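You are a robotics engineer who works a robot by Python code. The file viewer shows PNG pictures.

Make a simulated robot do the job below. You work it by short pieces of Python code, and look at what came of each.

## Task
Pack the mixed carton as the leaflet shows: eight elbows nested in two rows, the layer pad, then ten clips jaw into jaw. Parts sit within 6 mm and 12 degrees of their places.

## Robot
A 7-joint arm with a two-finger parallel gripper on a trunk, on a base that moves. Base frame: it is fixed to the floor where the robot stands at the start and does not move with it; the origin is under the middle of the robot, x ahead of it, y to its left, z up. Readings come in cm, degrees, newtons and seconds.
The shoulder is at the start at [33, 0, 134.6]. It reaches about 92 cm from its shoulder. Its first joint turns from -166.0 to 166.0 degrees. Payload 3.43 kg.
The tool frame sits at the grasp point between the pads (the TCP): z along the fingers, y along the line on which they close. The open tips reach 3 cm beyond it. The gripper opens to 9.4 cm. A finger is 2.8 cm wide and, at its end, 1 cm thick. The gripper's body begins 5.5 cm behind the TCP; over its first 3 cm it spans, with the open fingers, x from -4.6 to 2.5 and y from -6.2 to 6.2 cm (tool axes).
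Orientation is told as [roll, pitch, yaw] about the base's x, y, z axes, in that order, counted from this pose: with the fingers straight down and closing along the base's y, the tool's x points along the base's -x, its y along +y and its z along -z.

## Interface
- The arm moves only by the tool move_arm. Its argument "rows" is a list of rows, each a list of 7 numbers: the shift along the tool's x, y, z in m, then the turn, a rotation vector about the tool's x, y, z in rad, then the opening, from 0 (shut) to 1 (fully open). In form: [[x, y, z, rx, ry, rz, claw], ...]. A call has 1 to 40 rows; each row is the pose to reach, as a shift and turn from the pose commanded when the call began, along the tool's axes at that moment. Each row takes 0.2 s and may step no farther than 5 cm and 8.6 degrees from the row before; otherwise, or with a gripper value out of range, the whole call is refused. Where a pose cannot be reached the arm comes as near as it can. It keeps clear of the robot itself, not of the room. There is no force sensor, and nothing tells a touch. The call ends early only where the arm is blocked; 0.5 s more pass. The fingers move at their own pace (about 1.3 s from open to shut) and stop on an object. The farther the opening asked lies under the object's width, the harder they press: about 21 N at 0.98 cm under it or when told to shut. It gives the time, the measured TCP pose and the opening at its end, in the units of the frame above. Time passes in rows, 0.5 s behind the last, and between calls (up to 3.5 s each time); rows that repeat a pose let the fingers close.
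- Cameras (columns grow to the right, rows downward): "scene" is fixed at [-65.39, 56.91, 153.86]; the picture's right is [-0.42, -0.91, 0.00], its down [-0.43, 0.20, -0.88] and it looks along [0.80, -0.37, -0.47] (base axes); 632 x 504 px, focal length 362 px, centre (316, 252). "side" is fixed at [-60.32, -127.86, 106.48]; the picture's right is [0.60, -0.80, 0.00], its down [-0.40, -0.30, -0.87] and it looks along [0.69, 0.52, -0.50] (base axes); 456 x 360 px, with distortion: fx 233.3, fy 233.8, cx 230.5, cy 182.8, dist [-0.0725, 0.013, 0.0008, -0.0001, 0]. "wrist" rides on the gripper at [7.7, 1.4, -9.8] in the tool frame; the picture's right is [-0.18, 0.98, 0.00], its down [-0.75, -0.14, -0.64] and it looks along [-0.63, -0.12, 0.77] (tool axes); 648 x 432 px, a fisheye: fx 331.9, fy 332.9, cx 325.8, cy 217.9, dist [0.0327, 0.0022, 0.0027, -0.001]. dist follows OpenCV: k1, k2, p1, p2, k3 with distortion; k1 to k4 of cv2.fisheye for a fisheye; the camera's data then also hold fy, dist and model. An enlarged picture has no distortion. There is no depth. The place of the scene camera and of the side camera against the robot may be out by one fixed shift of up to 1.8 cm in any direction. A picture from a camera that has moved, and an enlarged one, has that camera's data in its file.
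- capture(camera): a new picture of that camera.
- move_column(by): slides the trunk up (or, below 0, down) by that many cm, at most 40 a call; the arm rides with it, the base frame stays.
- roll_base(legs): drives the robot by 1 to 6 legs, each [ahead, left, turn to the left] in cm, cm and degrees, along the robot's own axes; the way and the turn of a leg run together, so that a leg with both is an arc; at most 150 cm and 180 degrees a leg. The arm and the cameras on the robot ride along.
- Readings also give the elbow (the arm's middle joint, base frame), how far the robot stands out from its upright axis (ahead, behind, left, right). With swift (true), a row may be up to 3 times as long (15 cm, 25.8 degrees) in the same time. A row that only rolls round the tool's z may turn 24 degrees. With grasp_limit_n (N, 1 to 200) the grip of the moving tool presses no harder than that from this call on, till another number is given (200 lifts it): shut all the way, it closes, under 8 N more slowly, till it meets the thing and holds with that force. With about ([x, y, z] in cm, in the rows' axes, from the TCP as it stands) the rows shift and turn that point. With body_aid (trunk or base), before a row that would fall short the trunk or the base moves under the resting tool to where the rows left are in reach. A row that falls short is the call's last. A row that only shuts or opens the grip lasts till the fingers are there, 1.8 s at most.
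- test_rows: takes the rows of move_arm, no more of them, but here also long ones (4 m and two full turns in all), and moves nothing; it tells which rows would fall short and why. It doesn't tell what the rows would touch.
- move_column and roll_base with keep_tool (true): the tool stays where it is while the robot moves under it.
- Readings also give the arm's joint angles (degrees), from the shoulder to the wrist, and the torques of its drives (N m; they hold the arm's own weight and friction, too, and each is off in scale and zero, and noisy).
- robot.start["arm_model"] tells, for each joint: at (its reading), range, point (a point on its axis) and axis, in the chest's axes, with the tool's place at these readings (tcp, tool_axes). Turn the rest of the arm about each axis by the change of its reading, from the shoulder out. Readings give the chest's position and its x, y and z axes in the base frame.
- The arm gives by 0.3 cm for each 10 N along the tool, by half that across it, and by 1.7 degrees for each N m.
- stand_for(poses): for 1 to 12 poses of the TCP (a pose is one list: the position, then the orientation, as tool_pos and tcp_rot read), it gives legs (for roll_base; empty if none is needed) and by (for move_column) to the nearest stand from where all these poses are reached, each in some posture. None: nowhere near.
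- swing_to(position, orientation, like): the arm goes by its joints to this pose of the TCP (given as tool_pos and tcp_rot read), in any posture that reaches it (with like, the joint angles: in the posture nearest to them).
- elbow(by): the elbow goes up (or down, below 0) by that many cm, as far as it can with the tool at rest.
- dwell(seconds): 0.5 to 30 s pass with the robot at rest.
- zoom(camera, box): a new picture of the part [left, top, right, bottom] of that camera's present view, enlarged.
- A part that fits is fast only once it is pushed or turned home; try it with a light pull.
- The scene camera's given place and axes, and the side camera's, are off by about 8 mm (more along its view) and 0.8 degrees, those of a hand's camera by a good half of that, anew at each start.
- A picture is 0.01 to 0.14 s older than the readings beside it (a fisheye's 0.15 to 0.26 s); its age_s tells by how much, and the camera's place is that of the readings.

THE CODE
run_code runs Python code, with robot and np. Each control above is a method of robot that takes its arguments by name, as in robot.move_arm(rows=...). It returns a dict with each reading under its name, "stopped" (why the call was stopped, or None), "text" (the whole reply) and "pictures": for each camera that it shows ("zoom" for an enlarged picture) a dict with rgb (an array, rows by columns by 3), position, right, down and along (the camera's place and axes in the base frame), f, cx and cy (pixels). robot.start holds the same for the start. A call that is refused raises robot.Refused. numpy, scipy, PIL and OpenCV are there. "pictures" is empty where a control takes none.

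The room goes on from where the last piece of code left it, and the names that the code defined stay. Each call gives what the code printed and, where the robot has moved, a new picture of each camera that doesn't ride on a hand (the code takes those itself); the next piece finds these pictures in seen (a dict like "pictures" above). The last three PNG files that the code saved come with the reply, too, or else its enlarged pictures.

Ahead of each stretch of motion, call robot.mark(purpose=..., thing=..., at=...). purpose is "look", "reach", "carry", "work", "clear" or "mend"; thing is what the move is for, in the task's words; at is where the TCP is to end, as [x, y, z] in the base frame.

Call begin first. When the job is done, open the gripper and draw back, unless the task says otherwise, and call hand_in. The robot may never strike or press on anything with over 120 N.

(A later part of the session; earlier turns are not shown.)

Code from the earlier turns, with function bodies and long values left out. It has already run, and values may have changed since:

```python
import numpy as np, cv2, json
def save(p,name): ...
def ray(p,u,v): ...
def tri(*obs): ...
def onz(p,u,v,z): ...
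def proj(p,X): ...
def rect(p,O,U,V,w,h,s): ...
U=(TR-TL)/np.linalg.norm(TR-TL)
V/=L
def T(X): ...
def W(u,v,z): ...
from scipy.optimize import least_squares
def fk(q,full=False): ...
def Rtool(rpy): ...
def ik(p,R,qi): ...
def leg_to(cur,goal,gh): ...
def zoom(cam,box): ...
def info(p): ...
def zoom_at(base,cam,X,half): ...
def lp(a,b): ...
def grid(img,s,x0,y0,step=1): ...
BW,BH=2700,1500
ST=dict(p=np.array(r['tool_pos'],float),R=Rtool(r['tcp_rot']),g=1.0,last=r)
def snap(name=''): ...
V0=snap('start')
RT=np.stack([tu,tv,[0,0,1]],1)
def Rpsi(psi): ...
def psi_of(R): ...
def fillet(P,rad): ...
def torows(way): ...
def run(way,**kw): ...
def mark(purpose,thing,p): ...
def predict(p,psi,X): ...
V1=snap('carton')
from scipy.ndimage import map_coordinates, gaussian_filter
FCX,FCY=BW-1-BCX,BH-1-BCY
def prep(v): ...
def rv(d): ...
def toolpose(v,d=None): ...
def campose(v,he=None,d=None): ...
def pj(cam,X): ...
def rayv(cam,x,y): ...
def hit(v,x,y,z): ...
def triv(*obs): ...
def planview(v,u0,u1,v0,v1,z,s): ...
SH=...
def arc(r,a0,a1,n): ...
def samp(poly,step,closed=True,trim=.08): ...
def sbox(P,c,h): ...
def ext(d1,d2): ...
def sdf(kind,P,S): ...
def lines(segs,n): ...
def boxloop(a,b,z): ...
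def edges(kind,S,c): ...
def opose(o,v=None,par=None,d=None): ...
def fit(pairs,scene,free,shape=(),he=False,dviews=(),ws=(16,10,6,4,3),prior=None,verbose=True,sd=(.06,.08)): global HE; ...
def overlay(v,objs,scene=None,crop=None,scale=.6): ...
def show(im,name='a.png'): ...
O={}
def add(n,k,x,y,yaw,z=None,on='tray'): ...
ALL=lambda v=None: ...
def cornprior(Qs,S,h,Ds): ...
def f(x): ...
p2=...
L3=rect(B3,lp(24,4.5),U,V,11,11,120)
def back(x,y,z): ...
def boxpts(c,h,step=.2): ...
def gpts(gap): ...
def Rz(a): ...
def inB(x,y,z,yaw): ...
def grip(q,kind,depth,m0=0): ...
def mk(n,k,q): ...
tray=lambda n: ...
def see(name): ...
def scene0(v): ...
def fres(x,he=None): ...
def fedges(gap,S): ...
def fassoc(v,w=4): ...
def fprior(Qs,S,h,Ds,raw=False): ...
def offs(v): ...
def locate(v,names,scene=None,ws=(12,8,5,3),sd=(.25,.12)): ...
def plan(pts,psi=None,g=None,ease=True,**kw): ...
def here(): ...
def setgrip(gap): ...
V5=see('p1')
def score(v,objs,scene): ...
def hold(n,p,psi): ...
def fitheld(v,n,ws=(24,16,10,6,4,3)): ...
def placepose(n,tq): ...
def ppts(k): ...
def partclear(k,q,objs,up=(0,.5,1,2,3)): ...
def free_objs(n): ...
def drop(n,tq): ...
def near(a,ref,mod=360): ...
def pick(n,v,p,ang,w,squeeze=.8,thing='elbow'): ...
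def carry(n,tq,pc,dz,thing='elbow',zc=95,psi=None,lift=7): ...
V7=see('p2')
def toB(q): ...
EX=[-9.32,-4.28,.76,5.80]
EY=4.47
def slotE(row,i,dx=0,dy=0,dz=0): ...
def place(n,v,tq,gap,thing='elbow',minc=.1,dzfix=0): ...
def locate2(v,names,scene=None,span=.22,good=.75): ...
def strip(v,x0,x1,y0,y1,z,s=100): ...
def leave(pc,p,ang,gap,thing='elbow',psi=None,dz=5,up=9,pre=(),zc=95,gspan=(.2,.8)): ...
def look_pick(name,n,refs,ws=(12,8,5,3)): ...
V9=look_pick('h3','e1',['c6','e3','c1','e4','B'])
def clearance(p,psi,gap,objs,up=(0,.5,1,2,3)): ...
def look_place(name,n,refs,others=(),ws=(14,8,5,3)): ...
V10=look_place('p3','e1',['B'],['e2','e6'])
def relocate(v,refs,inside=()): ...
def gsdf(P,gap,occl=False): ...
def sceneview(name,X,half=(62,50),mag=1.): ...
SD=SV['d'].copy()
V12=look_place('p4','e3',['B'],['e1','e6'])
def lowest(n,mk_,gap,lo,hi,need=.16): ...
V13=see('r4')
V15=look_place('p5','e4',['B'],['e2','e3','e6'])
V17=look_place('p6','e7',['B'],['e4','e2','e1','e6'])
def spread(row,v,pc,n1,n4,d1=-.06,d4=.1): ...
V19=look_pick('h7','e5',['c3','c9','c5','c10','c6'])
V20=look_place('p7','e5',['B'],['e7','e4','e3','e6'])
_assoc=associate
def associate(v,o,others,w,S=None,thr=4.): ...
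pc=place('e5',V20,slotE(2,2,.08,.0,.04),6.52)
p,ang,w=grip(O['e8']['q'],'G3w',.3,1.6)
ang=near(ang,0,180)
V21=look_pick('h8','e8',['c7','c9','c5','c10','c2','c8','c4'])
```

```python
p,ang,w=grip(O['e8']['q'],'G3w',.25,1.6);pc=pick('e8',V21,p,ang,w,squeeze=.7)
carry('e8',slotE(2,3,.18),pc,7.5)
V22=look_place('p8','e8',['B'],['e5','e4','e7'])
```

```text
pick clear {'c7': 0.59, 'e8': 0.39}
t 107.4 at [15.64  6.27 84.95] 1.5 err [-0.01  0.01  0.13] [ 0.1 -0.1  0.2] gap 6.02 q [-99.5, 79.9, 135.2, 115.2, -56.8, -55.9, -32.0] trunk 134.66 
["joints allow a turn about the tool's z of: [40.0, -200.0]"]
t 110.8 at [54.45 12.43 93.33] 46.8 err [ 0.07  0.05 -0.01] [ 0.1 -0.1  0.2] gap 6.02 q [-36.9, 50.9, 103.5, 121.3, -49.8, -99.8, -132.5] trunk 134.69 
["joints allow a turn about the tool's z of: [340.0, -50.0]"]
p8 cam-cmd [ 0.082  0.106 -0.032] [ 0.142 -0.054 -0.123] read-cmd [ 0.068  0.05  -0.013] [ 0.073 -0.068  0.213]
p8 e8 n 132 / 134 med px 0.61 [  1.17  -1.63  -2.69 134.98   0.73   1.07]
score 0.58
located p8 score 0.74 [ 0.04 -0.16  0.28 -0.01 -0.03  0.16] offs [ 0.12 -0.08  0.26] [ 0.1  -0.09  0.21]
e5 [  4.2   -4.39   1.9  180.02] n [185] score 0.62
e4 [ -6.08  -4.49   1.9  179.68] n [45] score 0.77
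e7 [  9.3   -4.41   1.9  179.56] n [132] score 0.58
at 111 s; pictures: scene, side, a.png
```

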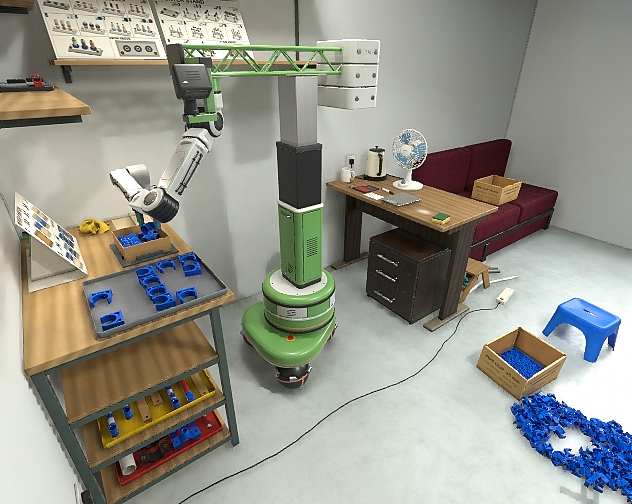

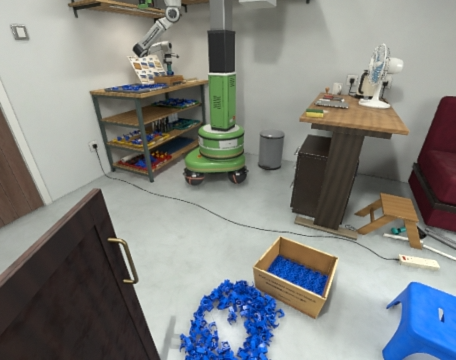

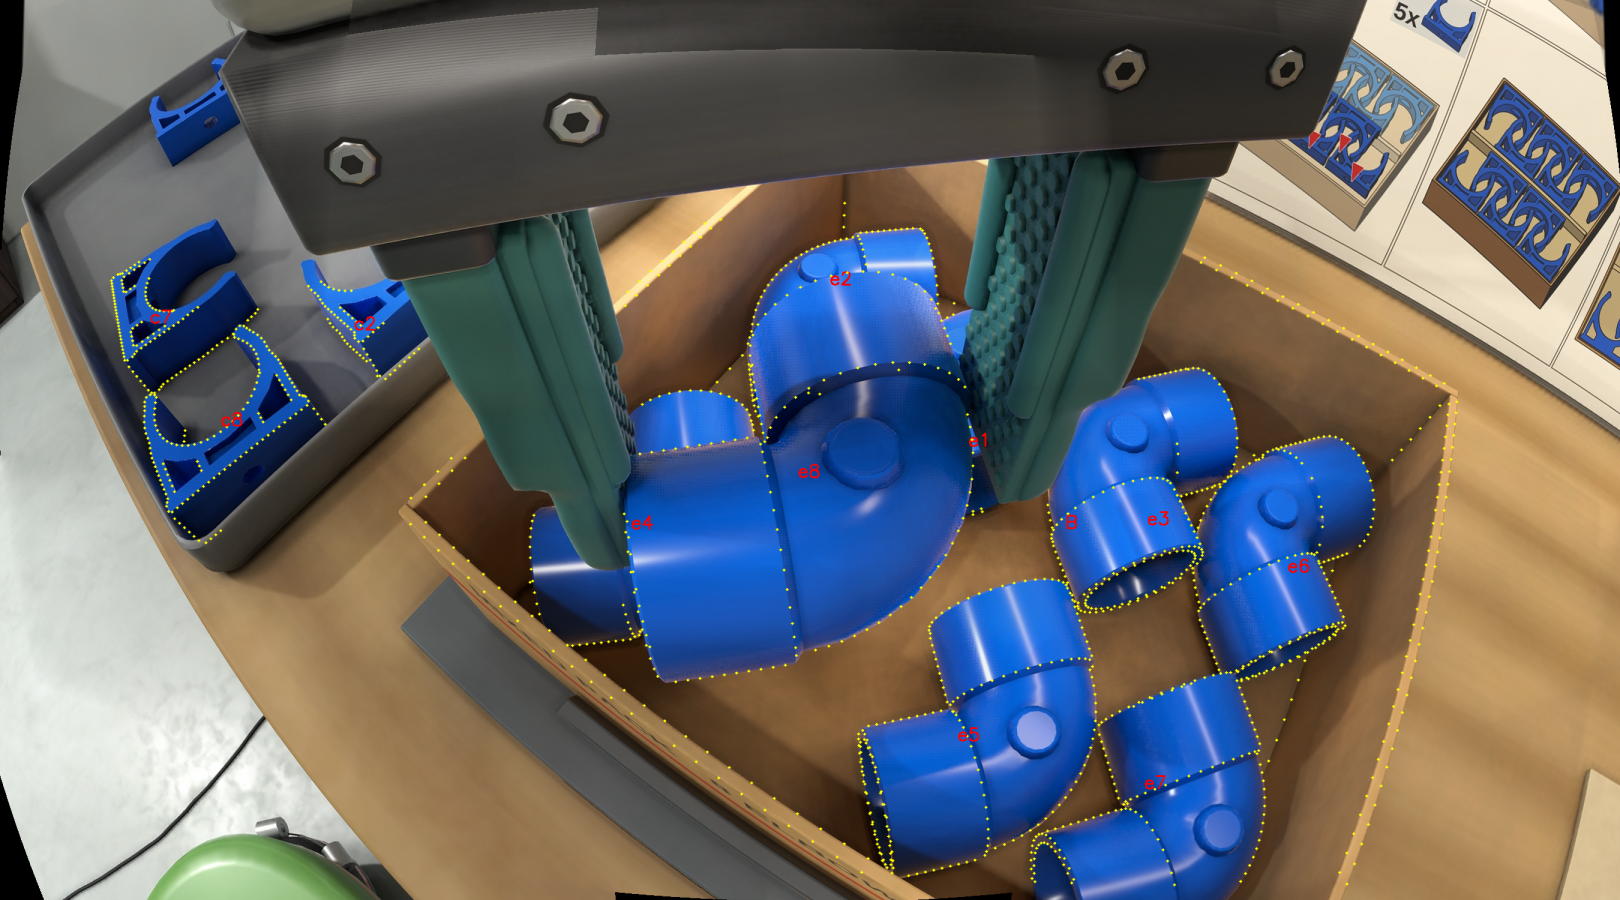

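```python
dz,c=lowest('e8',lambda dz:slotE(2,3,.16,-.02,dz),6.52,1.5,3,need=.12);print(dz,c,partclear('E',slotE(2,3,.16,-.02),free_objs('e8')))
pc=place('e8',V22,slotE(2,3,.16,-.02,dz),6.52,dzfix=.15);O['e8']['q']=slotE(2,3,.16)
V23=see('r8');locate2(V23,['B','e7','e5'])
_=fit([(V23,O['e8'])],ALL,{'e8':[0,1,2,3,4,5]},ws=(24,14,8,5,3));print(toB(O['e8']['q']),score(V23,[O['e8']],ALL()))
for m in ('e5','e4','e3','e6'):
    oo=dict(O[m],q=O[m]['q'].copy());As=fit([(V23,oo)],[oo]+[o for o in ALL() if o['n']!=m],{m:[0,1,3]},ws=(10,6,4,3),verbose=False);print(m,toB(oo['q']),[len(A['idx']) for A in As])
show(overlay(V23,ALL()))
```

```text
2.250000000000001 {'B': 0.53, 'e1': 1.45, 'e4': 0.28, 'e5': 0.12} {'B': 0.4, 'e1': 0.47, 'e4': 0.36, 'e5': 0.21}
place clear fingers {'B': 0.53, 'e1': 1.45, 'e4': 0.28, 'e5': 0.12} part {'B': 0.4, 'e1': 0.93, 'e4': 0.91, 'e5': 0.81}
t 112.5 at [54.32 12.55 87.91] 46.6 err [ 0.07 -0.02  0.09] [ 0.1 -0.1  0.3] gap 6.55 q [-39.1, 49.1, 109.5, 115.7, -45.4, -93.0, -129.5] trunk 134.51 
["joints allow a turn about the tool's z of: [340.0, -80.0]"]
r8 cam-cmd [ 0.051 -0.041  0.025] [ 0.025 -0.159  0.054] read-cmd [ 0.072 -0.016  0.085] [ 0.146 -0.137  0.303]
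located r8 score 0.42 [ 0.08 -0.05 -0.04  0.03 -0.03  0.08] offs [ 0.14 -0.08  0.02] [ 0.11 -0.18  0.26]
r8 e8 n 131 / 137 med px 0.47 [ 56.12  12.27  83.21 182.85   0.82   1.07]
[ -1.22  -4.38   2.03 181.06] 0.6456990753566576
e5 [  4.27  -4.34   1.9  179.15] [115]
e4 [ -6.1   -4.44   1.9  180.47] [58]
e3 [1.21 4.38 1.9  1.74] [144]
e6 [ 6.12  4.54  1.9  -0.24] [150]
at 113 s; pictures: scene, side, a.png
```

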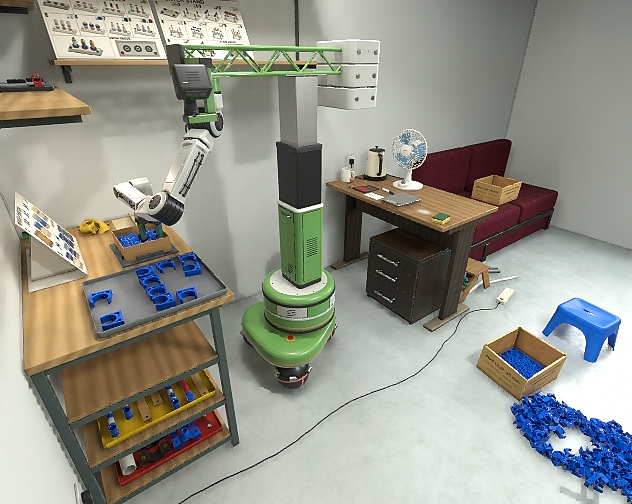

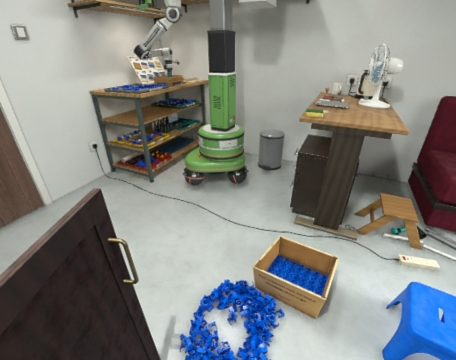

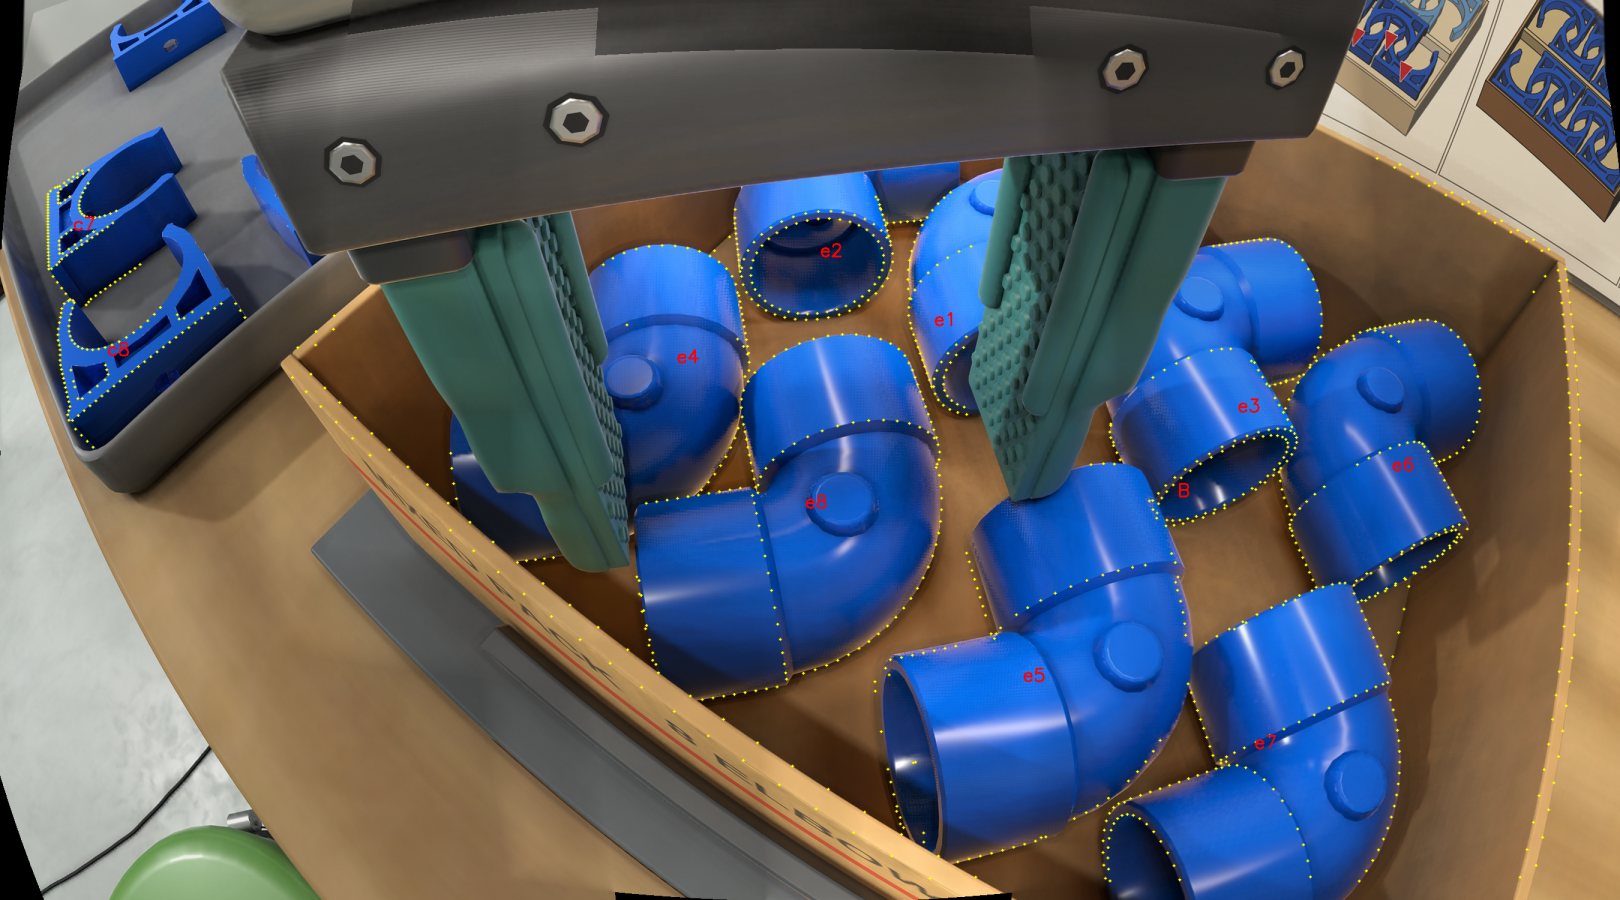

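```python
a_,b_,t_,H_=SH['ca'],SH['cb'],SH['ct'],SH['cH'];A_,B_=a_+t_,b_+t_
P3=np.array([(-A_,B_,H_),(A_,B_,H_),(A_,-B_,H_),(-A_,-B_,H_),(-A_,-B_,-.3),(A_,-B_,-.3),(A_,B_,-.3),(-a_,b_,0),(-a_,b_,H_),(a_,b_,H_),(a_,-b_,H_)])
Ma,*_=np.linalg.lstsq(np.c_[P3,np.ones(len(P3))],p2,rcond=None)
vd=np.cross(Ma[:3,0],Ma[:3,1]);vd/=np.linalg.norm(vd);vd*=np.sign(vd[2])
gray=cv2.GaussianBlur(L3.astype(np.float32).mean(-1),(0,0),1.5);val=cv2.GaussianBlur(gray,(0,0),6)-gray
def leafpts(x,y,yaw,z):
    R=Rz(yaw);P,D=edges('E',SH,R.T@vd*1000);ts=np.arange(.15,6,.1)
    ok=sdf('E',P[:,None]+(R.T@vd)*ts[None,:,None],SH).min(1)>-.035
    return P[ok]@R.T+[x,y,z]
im=L3.copy()
for row,zs in ((1,0),(2,3.46)):
  for i in range(4):
    s=1 if row==1 else -1;X=leafpts(s*EX[i],s*EY,0 if row==1 else 180,SH['Rs']+zs);best=None
    for dx in np.arange(-.3,.31,.02):
        for dy in np.arange(-.3,.31,.02):
            uv=np.c_[X+[dx,dy,0],np.ones(len(X))]@Ma;sc_=map_coordinates(val,[uv[:,1],uv[:,0]],order=1).mean()
            if best is None or sc_>best[0]: best=(sc_,dx,dy)
    print(row,i+1,'leaflet place',round(s*EX[i]+best[1],2),round(s*EY+best[2],2))
    for q in np.c_[X,np.ones(len(X))]@Ma: cv2.circle(im,(int(q[0]),int(q[1])),2,(255,255,0),-1)
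show(im)
for m in ('e8','e5'):
    oo=dict(O[m],q=O[m]['q'].copy());oo['q'][4:]=0;_=fit([(V23,oo)],[oo]+[o for o in ALL() if o['n']!=m],{m:[0,1,2,3,4,5]},ws=(8,4,3),verbose=False);print(m,'free',toB(oo['q']),oo['q'][4:])
O['e8']['q'][[2,4,5]]=[O['e1']['q'][2],0,0]
for m in ('e8','e5'): _=fit([(V23,O[m])],ALL,{m:[0,1,3]},ws=(8,4,3),verbose=False);print(m,toB(O[m]['q']))
```

```text
1 1 leaflet place -9.3 4.51
1 2 leaflet place -4.26 4.53
1 3 leaflet place 0.78 4.53
1 4 leaflet place 5.82 4.53
2 1 leaflet place 9.24 -4.43
2 2 leaflet place 4.2 -4.43
2 3 leaflet place -0.84 -4.45
2 4 leaflet place -5.88 -4.45
e8 free [ -1.22  -4.37   2.03 181.06] [0.817 1.081]
e5 free [  4.25  -4.41   2.03 179.39] [0.212 1.193]
e8 [ -1.26  -4.34   1.9  181.06]
e5 [  4.25  -4.34   1.9  180.38]
at 113 s; pictures: a.png
```

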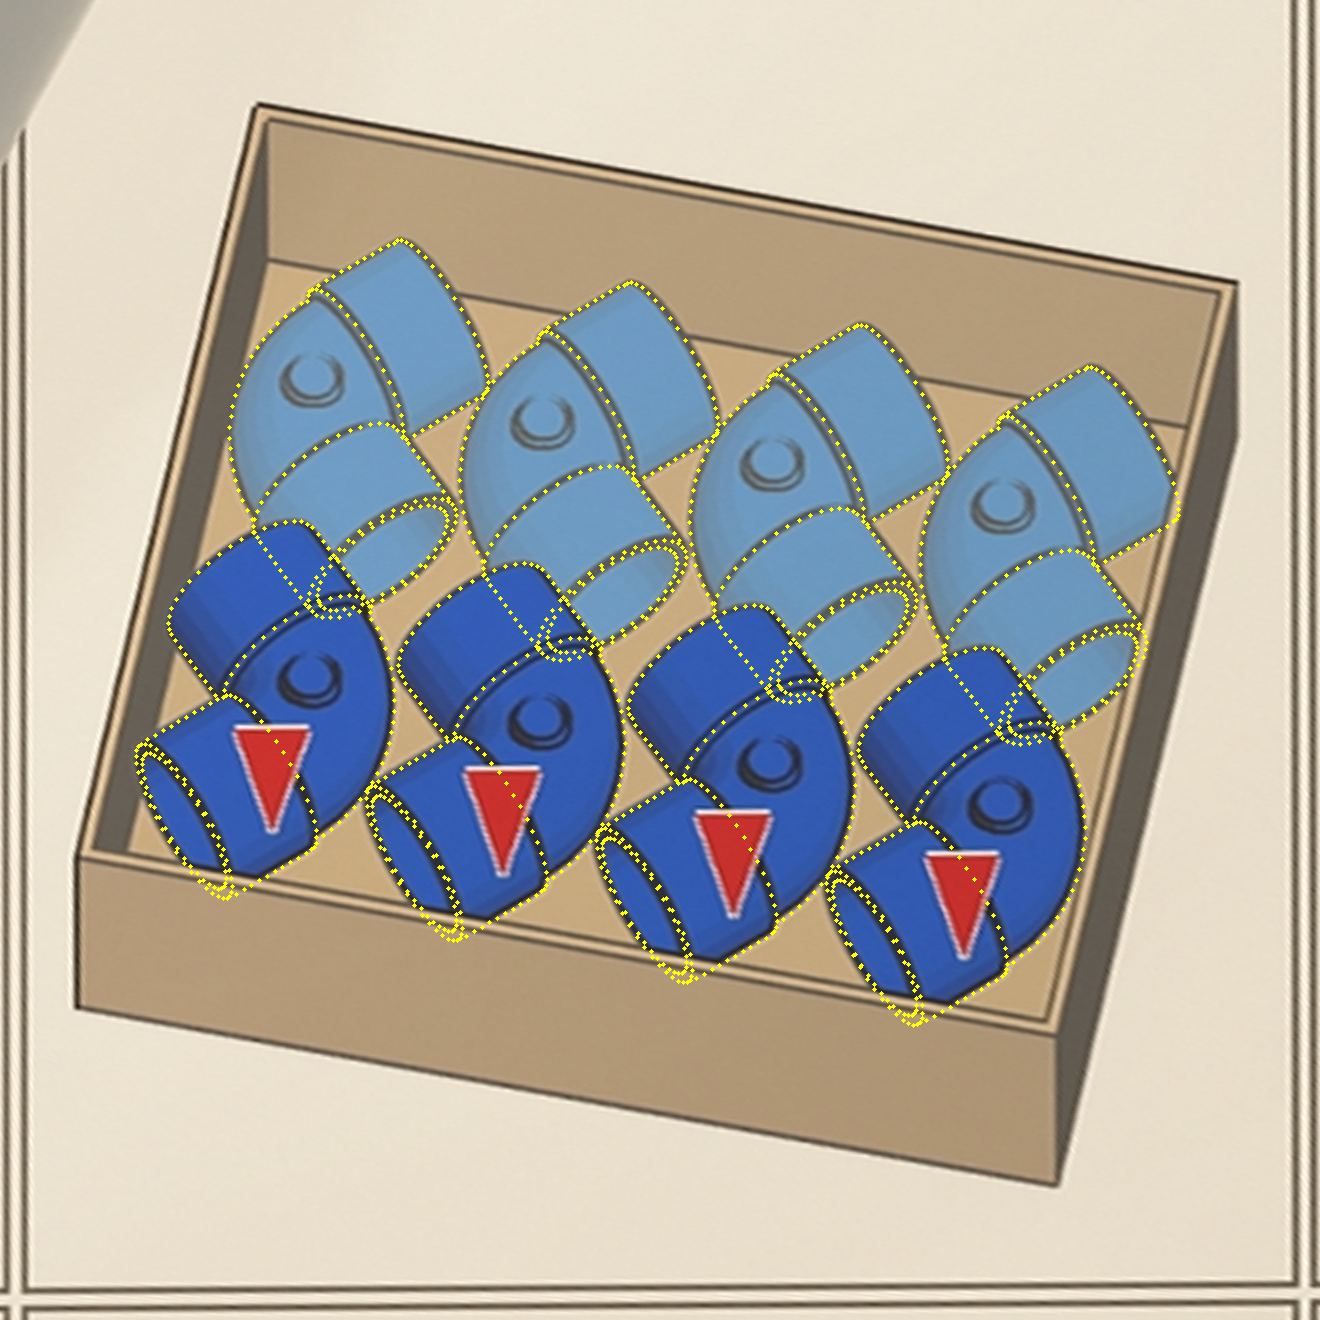

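```python
k=2700/1620
c=[triv((V1,a[0]*k,a[1]*k),(V17,b[0]*k,b[1]*k)) for a,b in [((1266,381),(1227,313)),((1489,331),(1522,277)),((1411,681),(1419,735)),((1360,494),(1356,461))]];print(c)
zt=np.mean([x[0][2] for x in c[:3]])
Q=np.array([hit(V17,a*k,b*k,zt) for a,b in [(1227,313),(1522,277),(1419,735)]]);print(Q,np.linalg.norm(Q[1]-Q[0]),np.linalg.norm(Q[2]-Q[0]))
cen=(Q[1]+Q[2])/2;yw=np.degrees(np.arctan2(*(Q[0]-Q[2])[1::-1]))-90
SH.update(pa=np.linalg.norm(Q[1]-Q[0])/2,pb=np.linalg.norm(Q[2]-Q[0])/2,rH=2.1)
add('P','P',cen[0],cen[1],yw,zt,None);print(O['P']['q'])
for v in (V1,V5,V17): locate2(v,['B'],scene=lambda v:[O['B']]) if False else None
_=fit([(v,O['P']) for v in (V1,V5,V17,V15)],[O['P'],O['B']],{'P':[0,1,2,3]},shape=('pa','pb','rt','rH'),ws=(8,5,4,3))
show(np.hstack([overlay(V17,[O['P']],crop=(1950,380,2700,1300),scale=1),overlay(V1,[O['P']],crop=(1950,380,2700,1300),scale=1)]))
```

```text
[(array([80.813, 21.454, 81.253]), [0.0, 0.0]), (array([100.701,  21.313,  81.128]), [0.08, 0.08]), (array([83.648,  4.589, 77.685]), [0.0, 0.0]), (array([80.137, 12.92 , 84.141]), [0.05, 0.05])]
[[ 81.866  22.412  80.022]
 [102.551  22.2    80.022]
 [ 81.662   4.583  80.022]] 20.685617610663257 17.830143451772216
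[92.106 13.392 80.022 -0.657  0.     0.   ]
carton P n 123 / 203 med px 0.68 [91.54 13.21 80.47 -0.59  0.    0.  ]
p1 P n 109 / 109 med px 0.35 [91.54 13.21 80.47 -0.59  0.    0.  ]
p6 P n 155 / 166 med px 0.30 [91.54 13.21 80.47 -0.59  0.    0.  ]
p5 P n 52 / 81 med px 1.59 [91.54 13.21 80.47 -0.59  0.    0.  ]
{'pa': 10.171, 'pb': 8.73, 'rt': 0.237, 'rH': 2.328}
at 113 s; pictures: a.png
```

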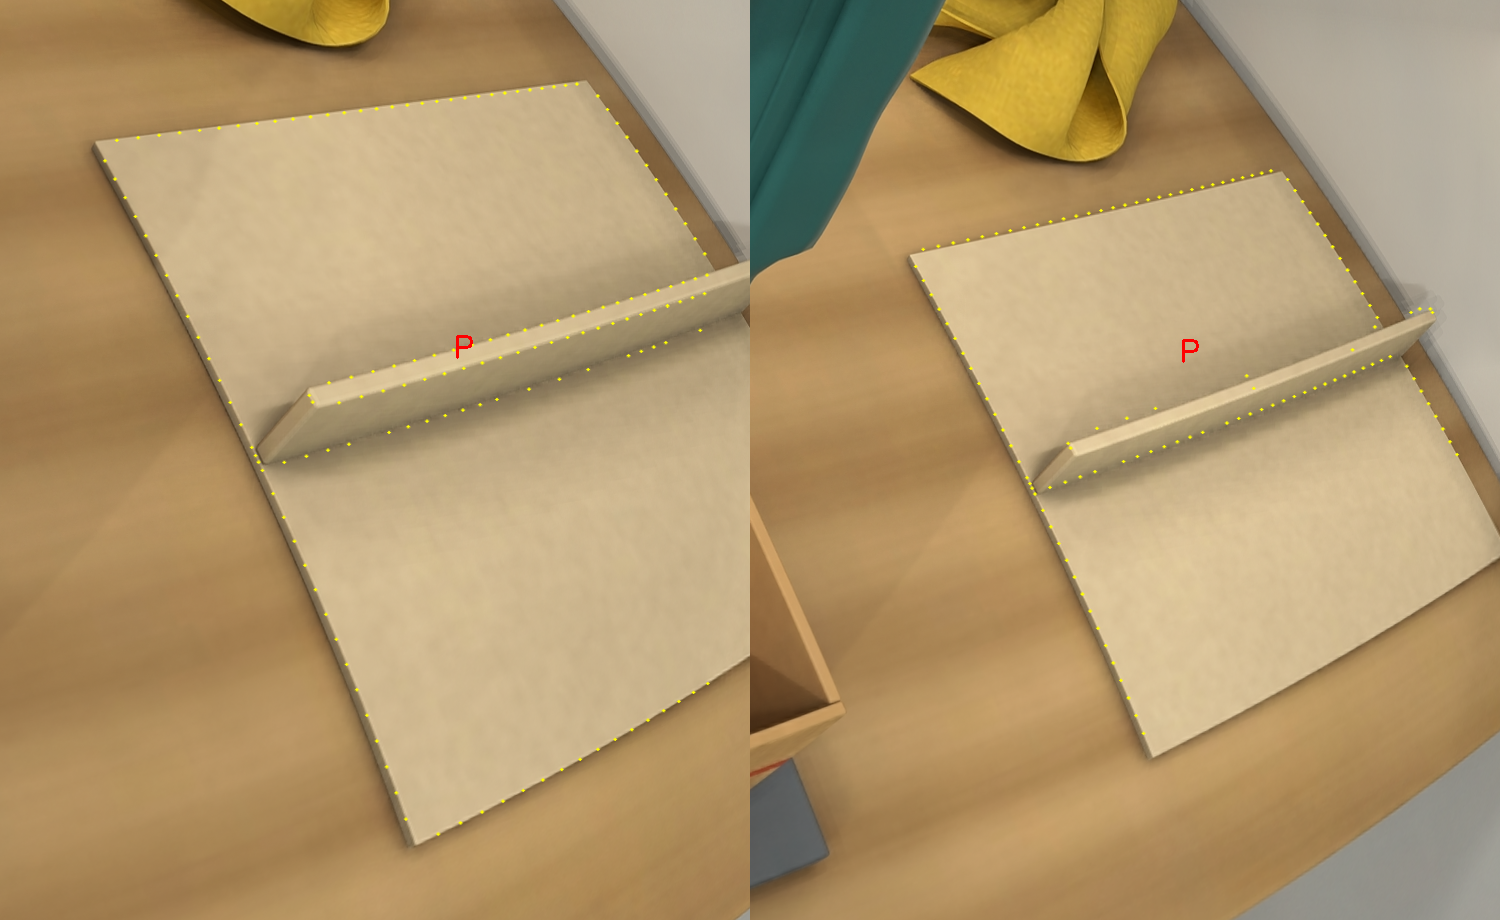

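```python
pP=np.r_[O['P']['q'][:2],80.4+3.6];psiP=-90+O['P']['q'][3];hP=pP+[0,0,6]
wayP=plan([pc+[0,0,7],(75,13,95.5),hP+[0,0,3],hP],psi=psiP,g=2.5/9.4,rad=5,turn=(4,2),gspan=(.2,.8))
print(len(wayP),robot.test_rows(rows=torows(wayP+[(pP,psiP,.2)]))['text'])
L_=ST['last'];cp=np.array(L_['chest position']);cR=np.array(L_['chest axes'])
print(cR,T(cp))
CR=cR if abs(cR[1,0]-.98)<.05 else cR.T
q=np.array(L_['joint angles']);print('fk check',T(cp+CR@fk(q)[0]),here())
for p_,ps,_g in wayP[::2]+[(pP,psiP,0)]:
    q,e=ik(CR.T@(W(*p_)-cp),CR.T@Rpsi(ps),q)
pts=fk(q,True)[2];print(q,e);print(np.array([T(cp+CR@x) for x in pts]))
print('wall foot',hit(V17,2600,590,80.1),hit(V17,2690,750,80.1),hit(V1,2560,560,80.1))
```

```text
22 every row is in reach
[[-0.201  0.98  -0.   ]
 [-0.98  -0.201  0.   ]
 [-0.     0.     1.   ]] [ 35.53  -11.417 134.51 ]
fk check [54.403 12.474 88.027] [54.318 12.546 87.915]
[ 44.806  62.411  85.391  30.009 -71.606 -68.579  13.397] 0.0007661450238968992
[[ 35.539 -11.446 144.54 ]
 [ 35.537 -11.446 134.54 ]
 [ 42.495  -4.446 129.387]
 [ 61.471   9.344 117.62 ]
 [ 69.817  14.893 112.671]
 [ 91.558  13.21  104.496]
 [ 91.546  13.212  97.496]]
wall foot [100.988  17.133  80.1  ] [100.523  11.459  80.1  ] [107.125  20.525  80.1  ]
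at 113 s; pictures: scene, side
```

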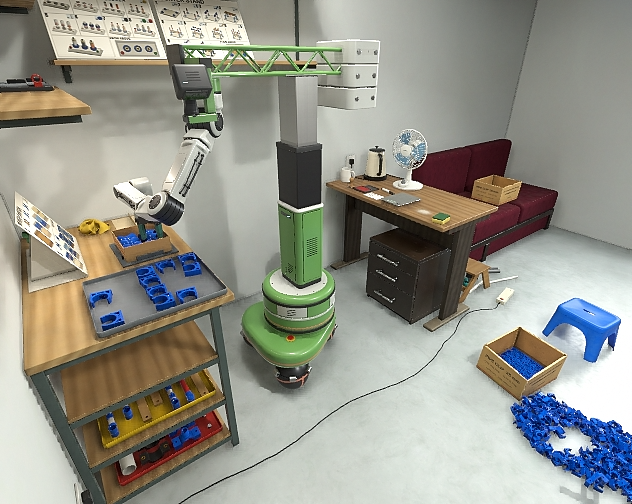

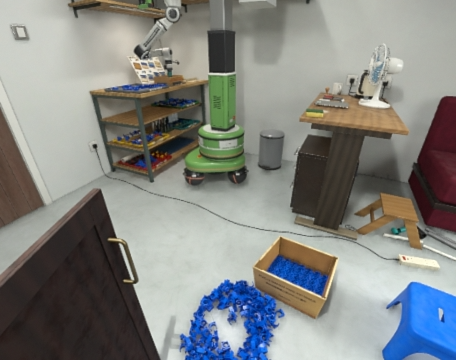

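```python
mark('reach','layer pad',pP);run(wayP)
V24=see('hp');q_=O['P']['q'].copy()
_=fit([(V24,O['P'])],[O['P']],{'P':[0,1,2,3]},ws=(24,14,8,5,3));print(O['P']['q']-q_,score(V24,[O['P']],[O['P']]))
show(overlay(V24,[O['P']]))
```

```text
t 117.3 at [91.54 13.21 90.  ] -90.6 err [0.12 0.14 0.01] [0.  0.  0.1] gap 2.59 q [38.9, 66.2, 85.5, 43.4, -70.2, -75.8, 6.6] trunk 134.43 
["joints allow a turn about the tool's z of: [160.0, -180.0]"]
hp cam-cmd [0.096 0.142 0.051] [ 0.066 -0.171  0.035] read-cmd [0.124 0.138 0.01 ] [0.    0.    0.086]
hp P n 135 / 137 med px 0.23 [91.51 13.49 80.42 -0.71  0.    0.  ]
[-0.029  0.276 -0.045 -0.124  0.     0.   ] 0.799533446016542
at 117 s; pictures: scene, side, a.png
```

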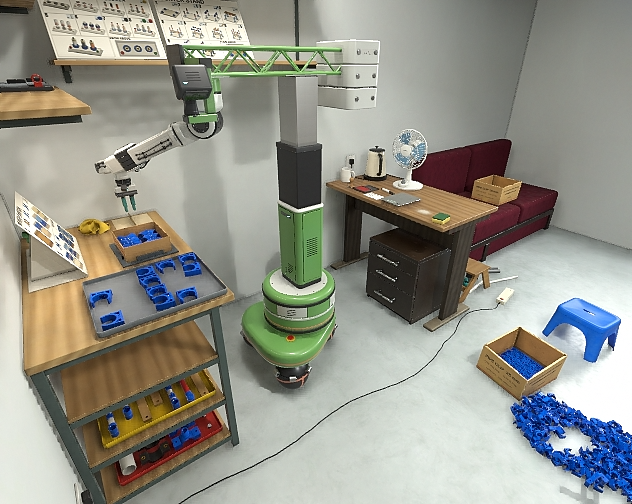

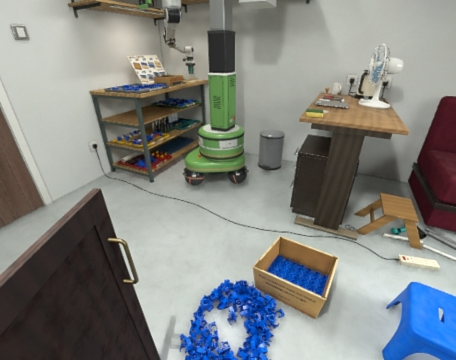

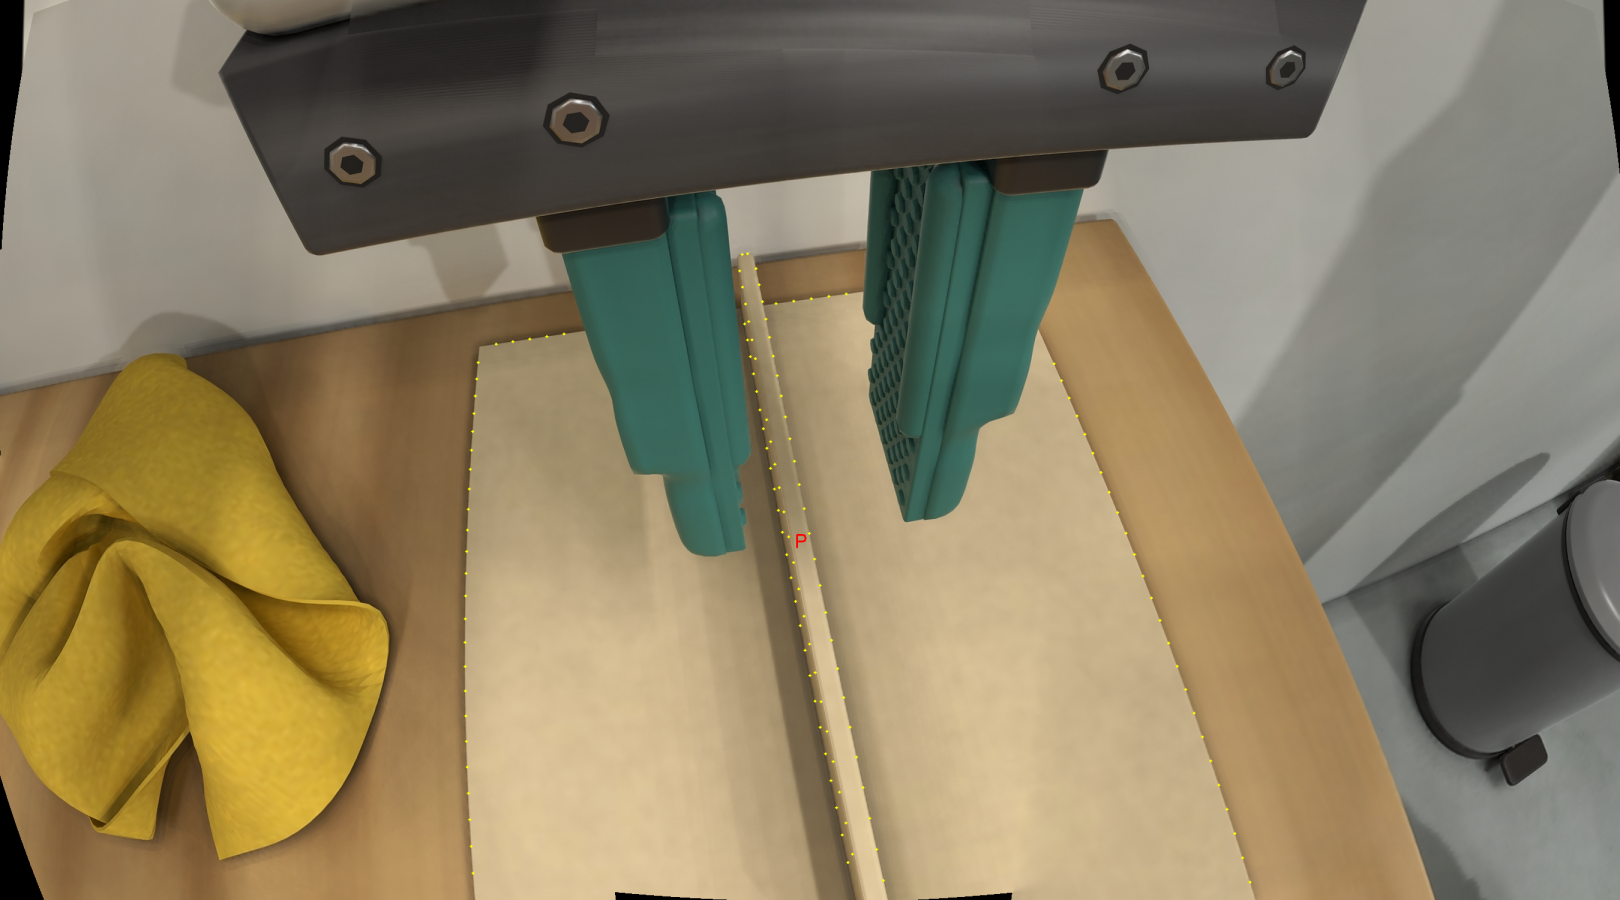

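```python
qP=O['P']['q'];p=np.r_[qP[:2],qP[2]+3.6];ang=qP[3]-90;dp,dr=offs(V24);pc=p-dp
mark('reach','layer pad',p)
run(plan([pc+[0,0,4.5],pc],psi=ang-dr[2],g=1.6/9.4,rad=1.,turn=(0,4),v0=.9)+[(pc,ang-dr[2],0.)]);hold('P',p,ang)
tq=inB(0,0,2*SH['Rs']+.32,0);pt_,at_=placepose('P',tq);hv=pt_+[0,0,4.0]
mark('carry','layer pad',pt_)
run(plan([pc+[0,0,9],(72,15.5,95),hv+[0,0,1.8],hv],psi=at_,rad=5,turn=(3,2),vmax=3.2))
V25=see('pp');fitheld(V25,'P',(14,8,5,3));locate2(V25,['B'],scene=lambda v:[O['B'],O['P']]);show(overlay(V25,[O['B'],O['P']]))
```

```text
t 119.6 at [91.4  13.35 83.99] -90.8 err [ 0.14  0.1  -0.07] [-0.1  0.   0.2] gap 0.4 q [44.5, 61.7, 82.8, 30.4, -69.1, -69.2, 13.5] trunk 134.43 
["joints allow a turn about the tool's z of: [160.0, -180.0]"]
t 123.2 at [57.2  16.68 92.91] -88.2 err [-0.02 -0.15  0.07] [ 0.2 -0.1 -0.1] gap 0.4 q [-23.2, 69.7, 109.4, 111.0, -63.7, -80.3, -5.2] trunk 134.53 
["joints allow a turn about the tool's z of: [190.0, -200.0]"]
pp cam-cmd [-0.059 -0.03   0.005] [ 0.239 -0.057 -0.405] read-cmd [-0.021 -0.147  0.072] [ 0.203 -0.094 -0.086]
pp P n 75 / 76 med px 0.13 [-0.02  0.11 -3.48 89.96 -0.04  0.09]
score 0.85
located pp score 0.00 [0. 0. 0. 0. 0. 0.] offs [-0.04 -0.09  0.04] [ 0.22 -0.08 -0.25]
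at 123 s; pictures: scene, side, a.png
```

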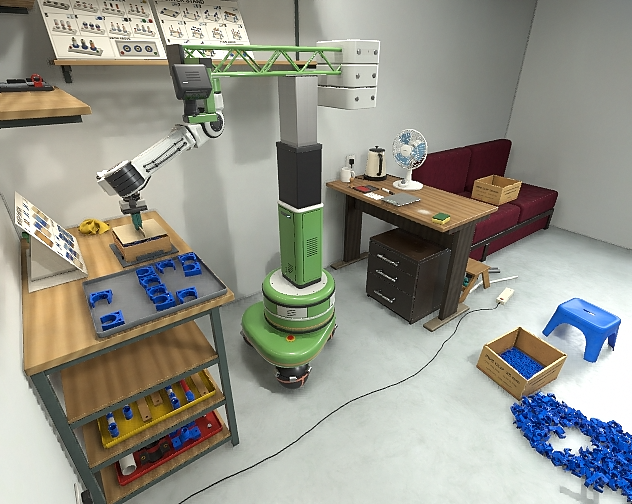

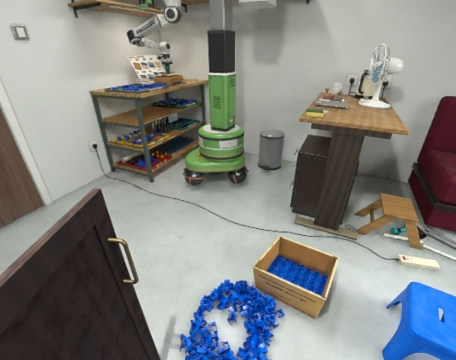

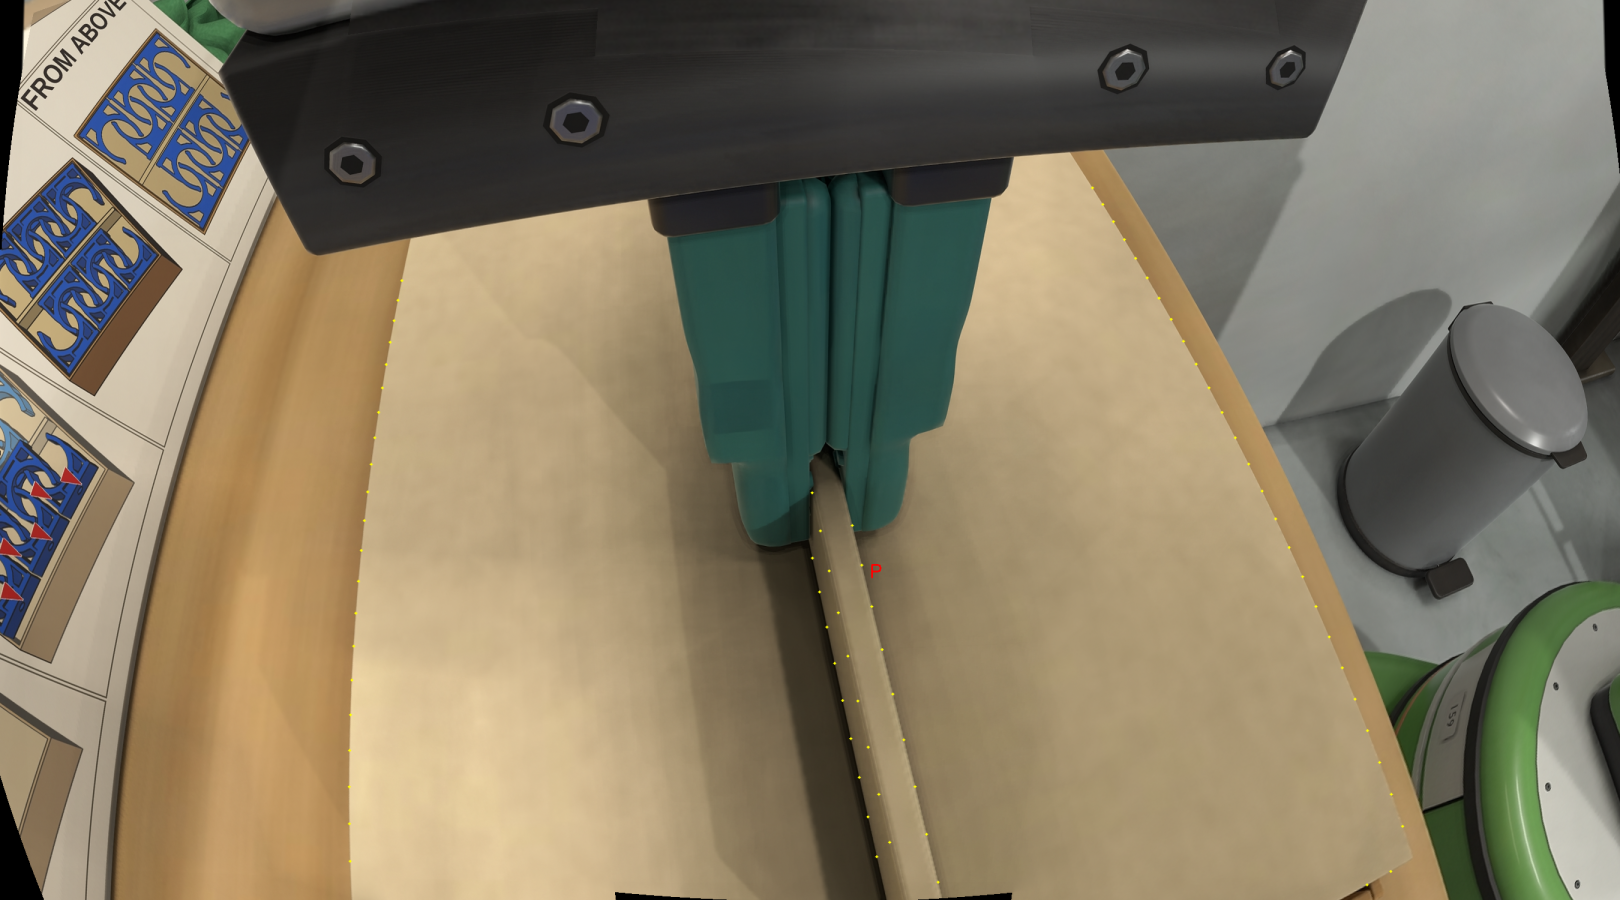

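```python
Ut=RT.T@U;Vt=RT.T@V;BLt=np.array([45.6,40.1,80.3]);Ot=BLt-Vt*30
def leafimg(v,s=40):
    jj,ii=np.meshgrid(np.arange(43*s),np.arange(18*s));X=Ot+jj[...,None]/s*Ut+(13+ii[...,None]/s)*Vt;uv=pj(campose(v),X).astype(np.float32)
    return cv2.remap(v['F'],uv[...,0],uv[...,1],cv2.INTER_CUBIC),uv
sift=cv2.SIFT_create()
def feats(v):
    im,uv=leafimg(v);kp,de=sift.detectAndCompute(cv2.cvtColor(im,cv2.COLOR_RGB2GRAY),None);xy=np.array([k.pt for k in kp])
    return xy,de,np.c_[map_coordinates(uv[...,0],xy.T[::-1],order=1),map_coordinates(uv[...,1],xy.T[::-1],order=1)]
f25=feats(V25);tracks={}
for v in (V0,V9,V10,V12,V13,V20,V22,V7):
    f=feats(v);D=np.linalg.norm(f25[0][:,None]-f[0][None],axis=-1)<45
    ms=cv2.BFMatcher().knnMatch(f25[1],f[1],k=2,mask=D.astype(np.uint8));n=0
    for m in ms:
        if len(m)==2 and m[0].distance<.65*m[1].distance and m[0].distance<220: tracks.setdefault(m[0].queryIdx,[]).append((v,*f[2][m[0].trainIdx]));n+=1
    print(v['name'],n)
XS=[];xs=[]
for i,ob in tracks.items():
    if len(ob)<3 or not any(o[0] in (V0,) or o[0] is V9 for o in ob if o[0] is V0 or o[0] is V9): continue
    X,e=triv(*ob)
    if max(e)<.09: XS.append(X);xs.append(f25[2][i])
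XS=np.array(XS);xs=np.array(xs);print(len(XS))
s=least_squares(lambda d:np.r_[(pj(campose(V25,None,d),XS)-xs).ravel()/3,d[:3]/.2,d[3:]/.12],np.zeros(6),loss='soft_l1');print('d',s.x,np.median(np.abs(s.fun[:-6]))*3)
V25['d']=s.x;print(offs(V25))
SV2=sceneview('sv2',(57,16,86),(45,36));_=fit([(SV2,O['B'])],[O['B']],{},dviews=(SV2,),ws=(3,2,2),sd=(3,.5),verbose=False)
pw,Rw=opose(O['P'],V25);Pw=mk('Pw','P',np.r_[pw,np.degrees(np.arctan2(Rw[1,0],Rw[0,0])),0,0]);print('pad in carton frame by hand camera',toB(Pw['q']))
_=fit([(SV2,Pw)],[Pw,O['B']],{'Pw':[0,1,3]},ws=(3,2,2));print('by scene camera',toB(Pw['q']))
show(overlay(SV2,[Pw,O['B']],crop=(int(FCX)-170,int(FCY)-130,int(FCX)+170,int(FCY)+130),scale=4),'b.png');save(zoom('side',[158,66,194,94]),'c.png')
```

```text
start 606
h3 280
p3 489
p4 542
r4 351
p7 536
p8 515
p2 64
243
d [ 0.152 -0.153  0.117 -0.003 -0.112 -0.029] 0.3052406904862437
(array([ 0.112, -0.242,  0.156]), array([ 0.218, -0.188, -0.274]))
pad in carton frame by hand camera [ 0.23 -0.21  8.41 -0.32]
sv2 Pw n 177 / 214 med px 0.44 [56.06 16.62 89.59  1.58  0.    0.  ]
by scene camera [-1.15 -0.02  8.41 -0.21]
at 123 s; pictures: b.png, c.png
```

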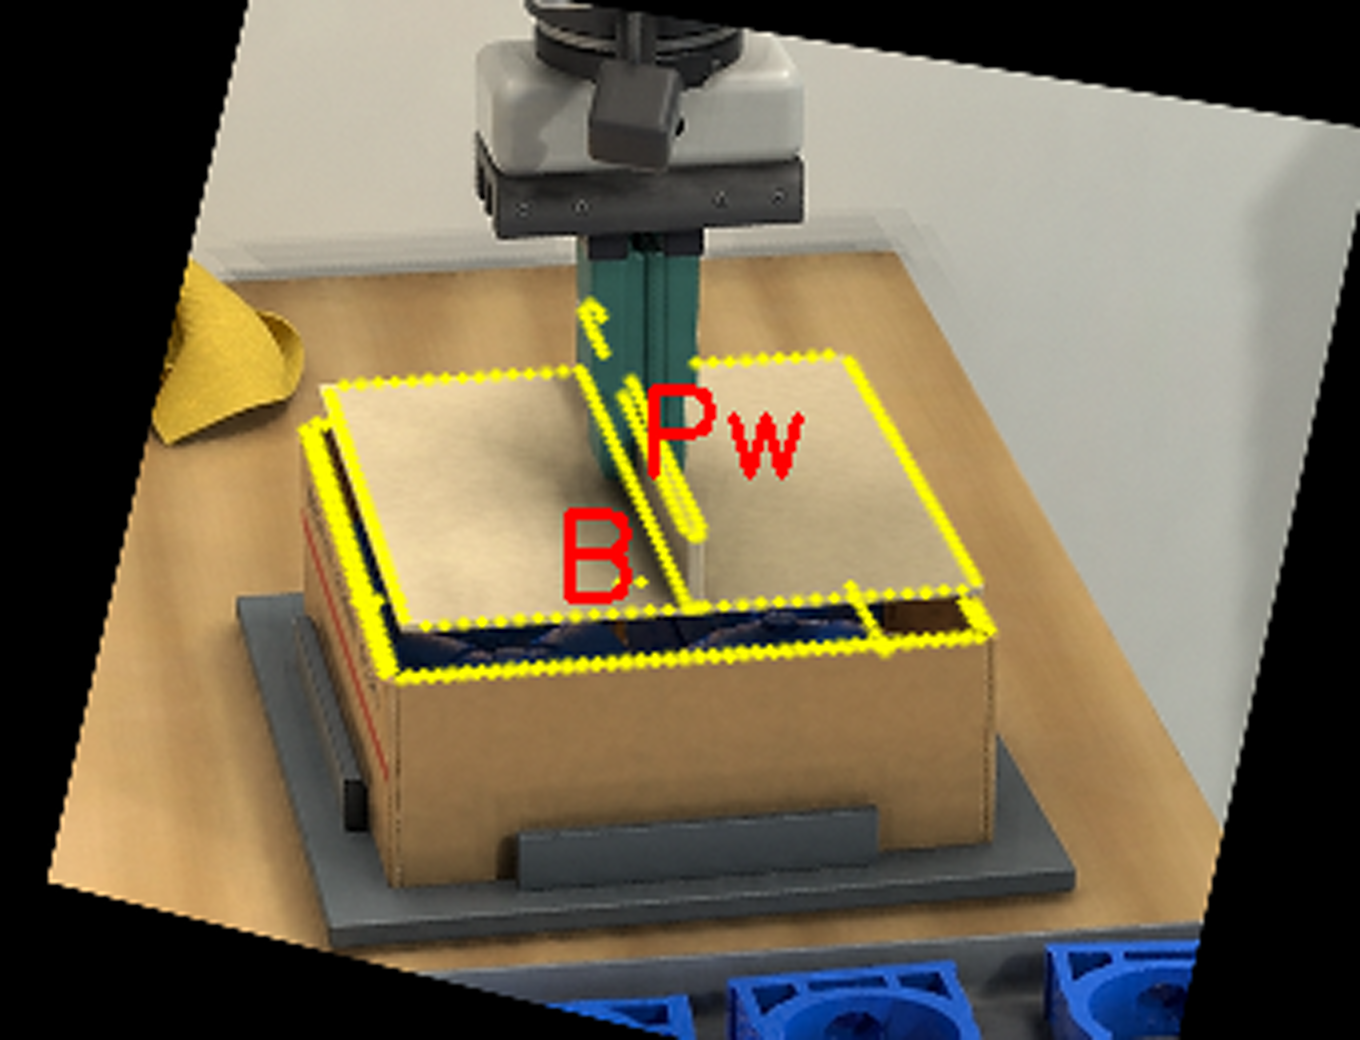

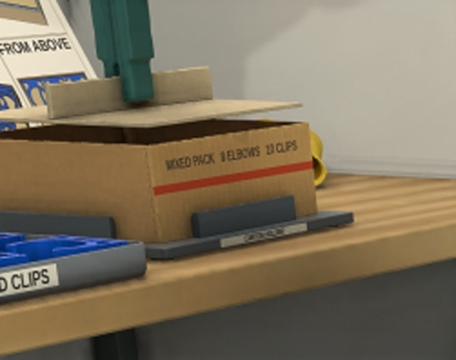

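```python
Pw=mk('Pw','P',np.r_[pw,np.degrees(np.arctan2(Rw[1,0],Rw[0,0])),0,0])
SV2=sceneview('sv2',(48,16,85),(52,41));clips=[O[n] for n in ('c1','c2','c8','c7','c4')]
print('SD',SD)
_=fit([(SV2,o) for o in clips+[O['B']]],clips+[O['B'],Pw],{},dviews=(SV2,),ws=(8,5,3,2,2),sd=(3,.5))
im=SV2['F'];cx_,cy_=pj(campose(SV2),[57,16,87]).astype(int);crop=(cx_-130,cy_-90,cx_+130,cy_+90);im=cv2.resize(im[crop[1]:crop[3],crop[0]:crop[2]],None,fx=6,fy=6,interpolation=cv2.INTER_CUBIC)
for o,col in ((Pw,(255,0,0)),(O['B'],(0,255,0))):
    A=associate(SV2,o,[Pw,O['B']],2)
    for x in A['allx'][::2]: cv2.circle(im,(int((x[0]-crop[0]+.5)*6),int((x[1]-crop[1]+.5)*6)),2,col,-1)
show(im);show(overlay(V25,[O['B'],O['P']],scene=[O['P']],crop=(2000,1200,2500,1500),scale=2.5),'b.png')
im=V25['F'].copy();b=O['B']['q']
for x in pj(campose(V25),edges('B',SH,None)[0][:320]@Rz(b[3]).T+b[:3]):
    if 0<x[0]<BW and 0<x[1]<BH: cv2.circle(im,(int(x[0]),int(x[1])),2,(0,255,0),-1)
show(cv2.resize(im[1200:1500,2000:2500],None,fx=2.5,fy=2.5),'b.png')
```

```text
SD [ 0.306  0.174  0.69  -0.258 -0.339 -0.325]
sv2 c1 n 160 / 160 med px 0.19 [31.85 22.79 80.26 -4.16  0.    0.  ]
sv2 c2 n 202 / 203 med px 0.25 [31.56 13.65 80.26 91.69  0.    0.  ]
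sv2 c8 n 187 / 188 med px 0.25 [31.98  4.79 80.26 83.62  0.    0.  ]
sv2 c7 n 160 / 161 med px 0.20 [ 24.31   7.25  80.26 -11.26   0.     0.  ]
sv2 c4 n 114 / 115 med px 0.19 [23.06 21.69 80.26 93.73  0.    0.  ]
sv2 B n 179 / 205 med px 0.51 [57.2  16.68 81.18  1.79  0.    0.  ]
sv2 [ 0.457 -0.259  1.08  -0.192 -0.16  -0.163]
at 123 s; pictures: a.png, b.png
```

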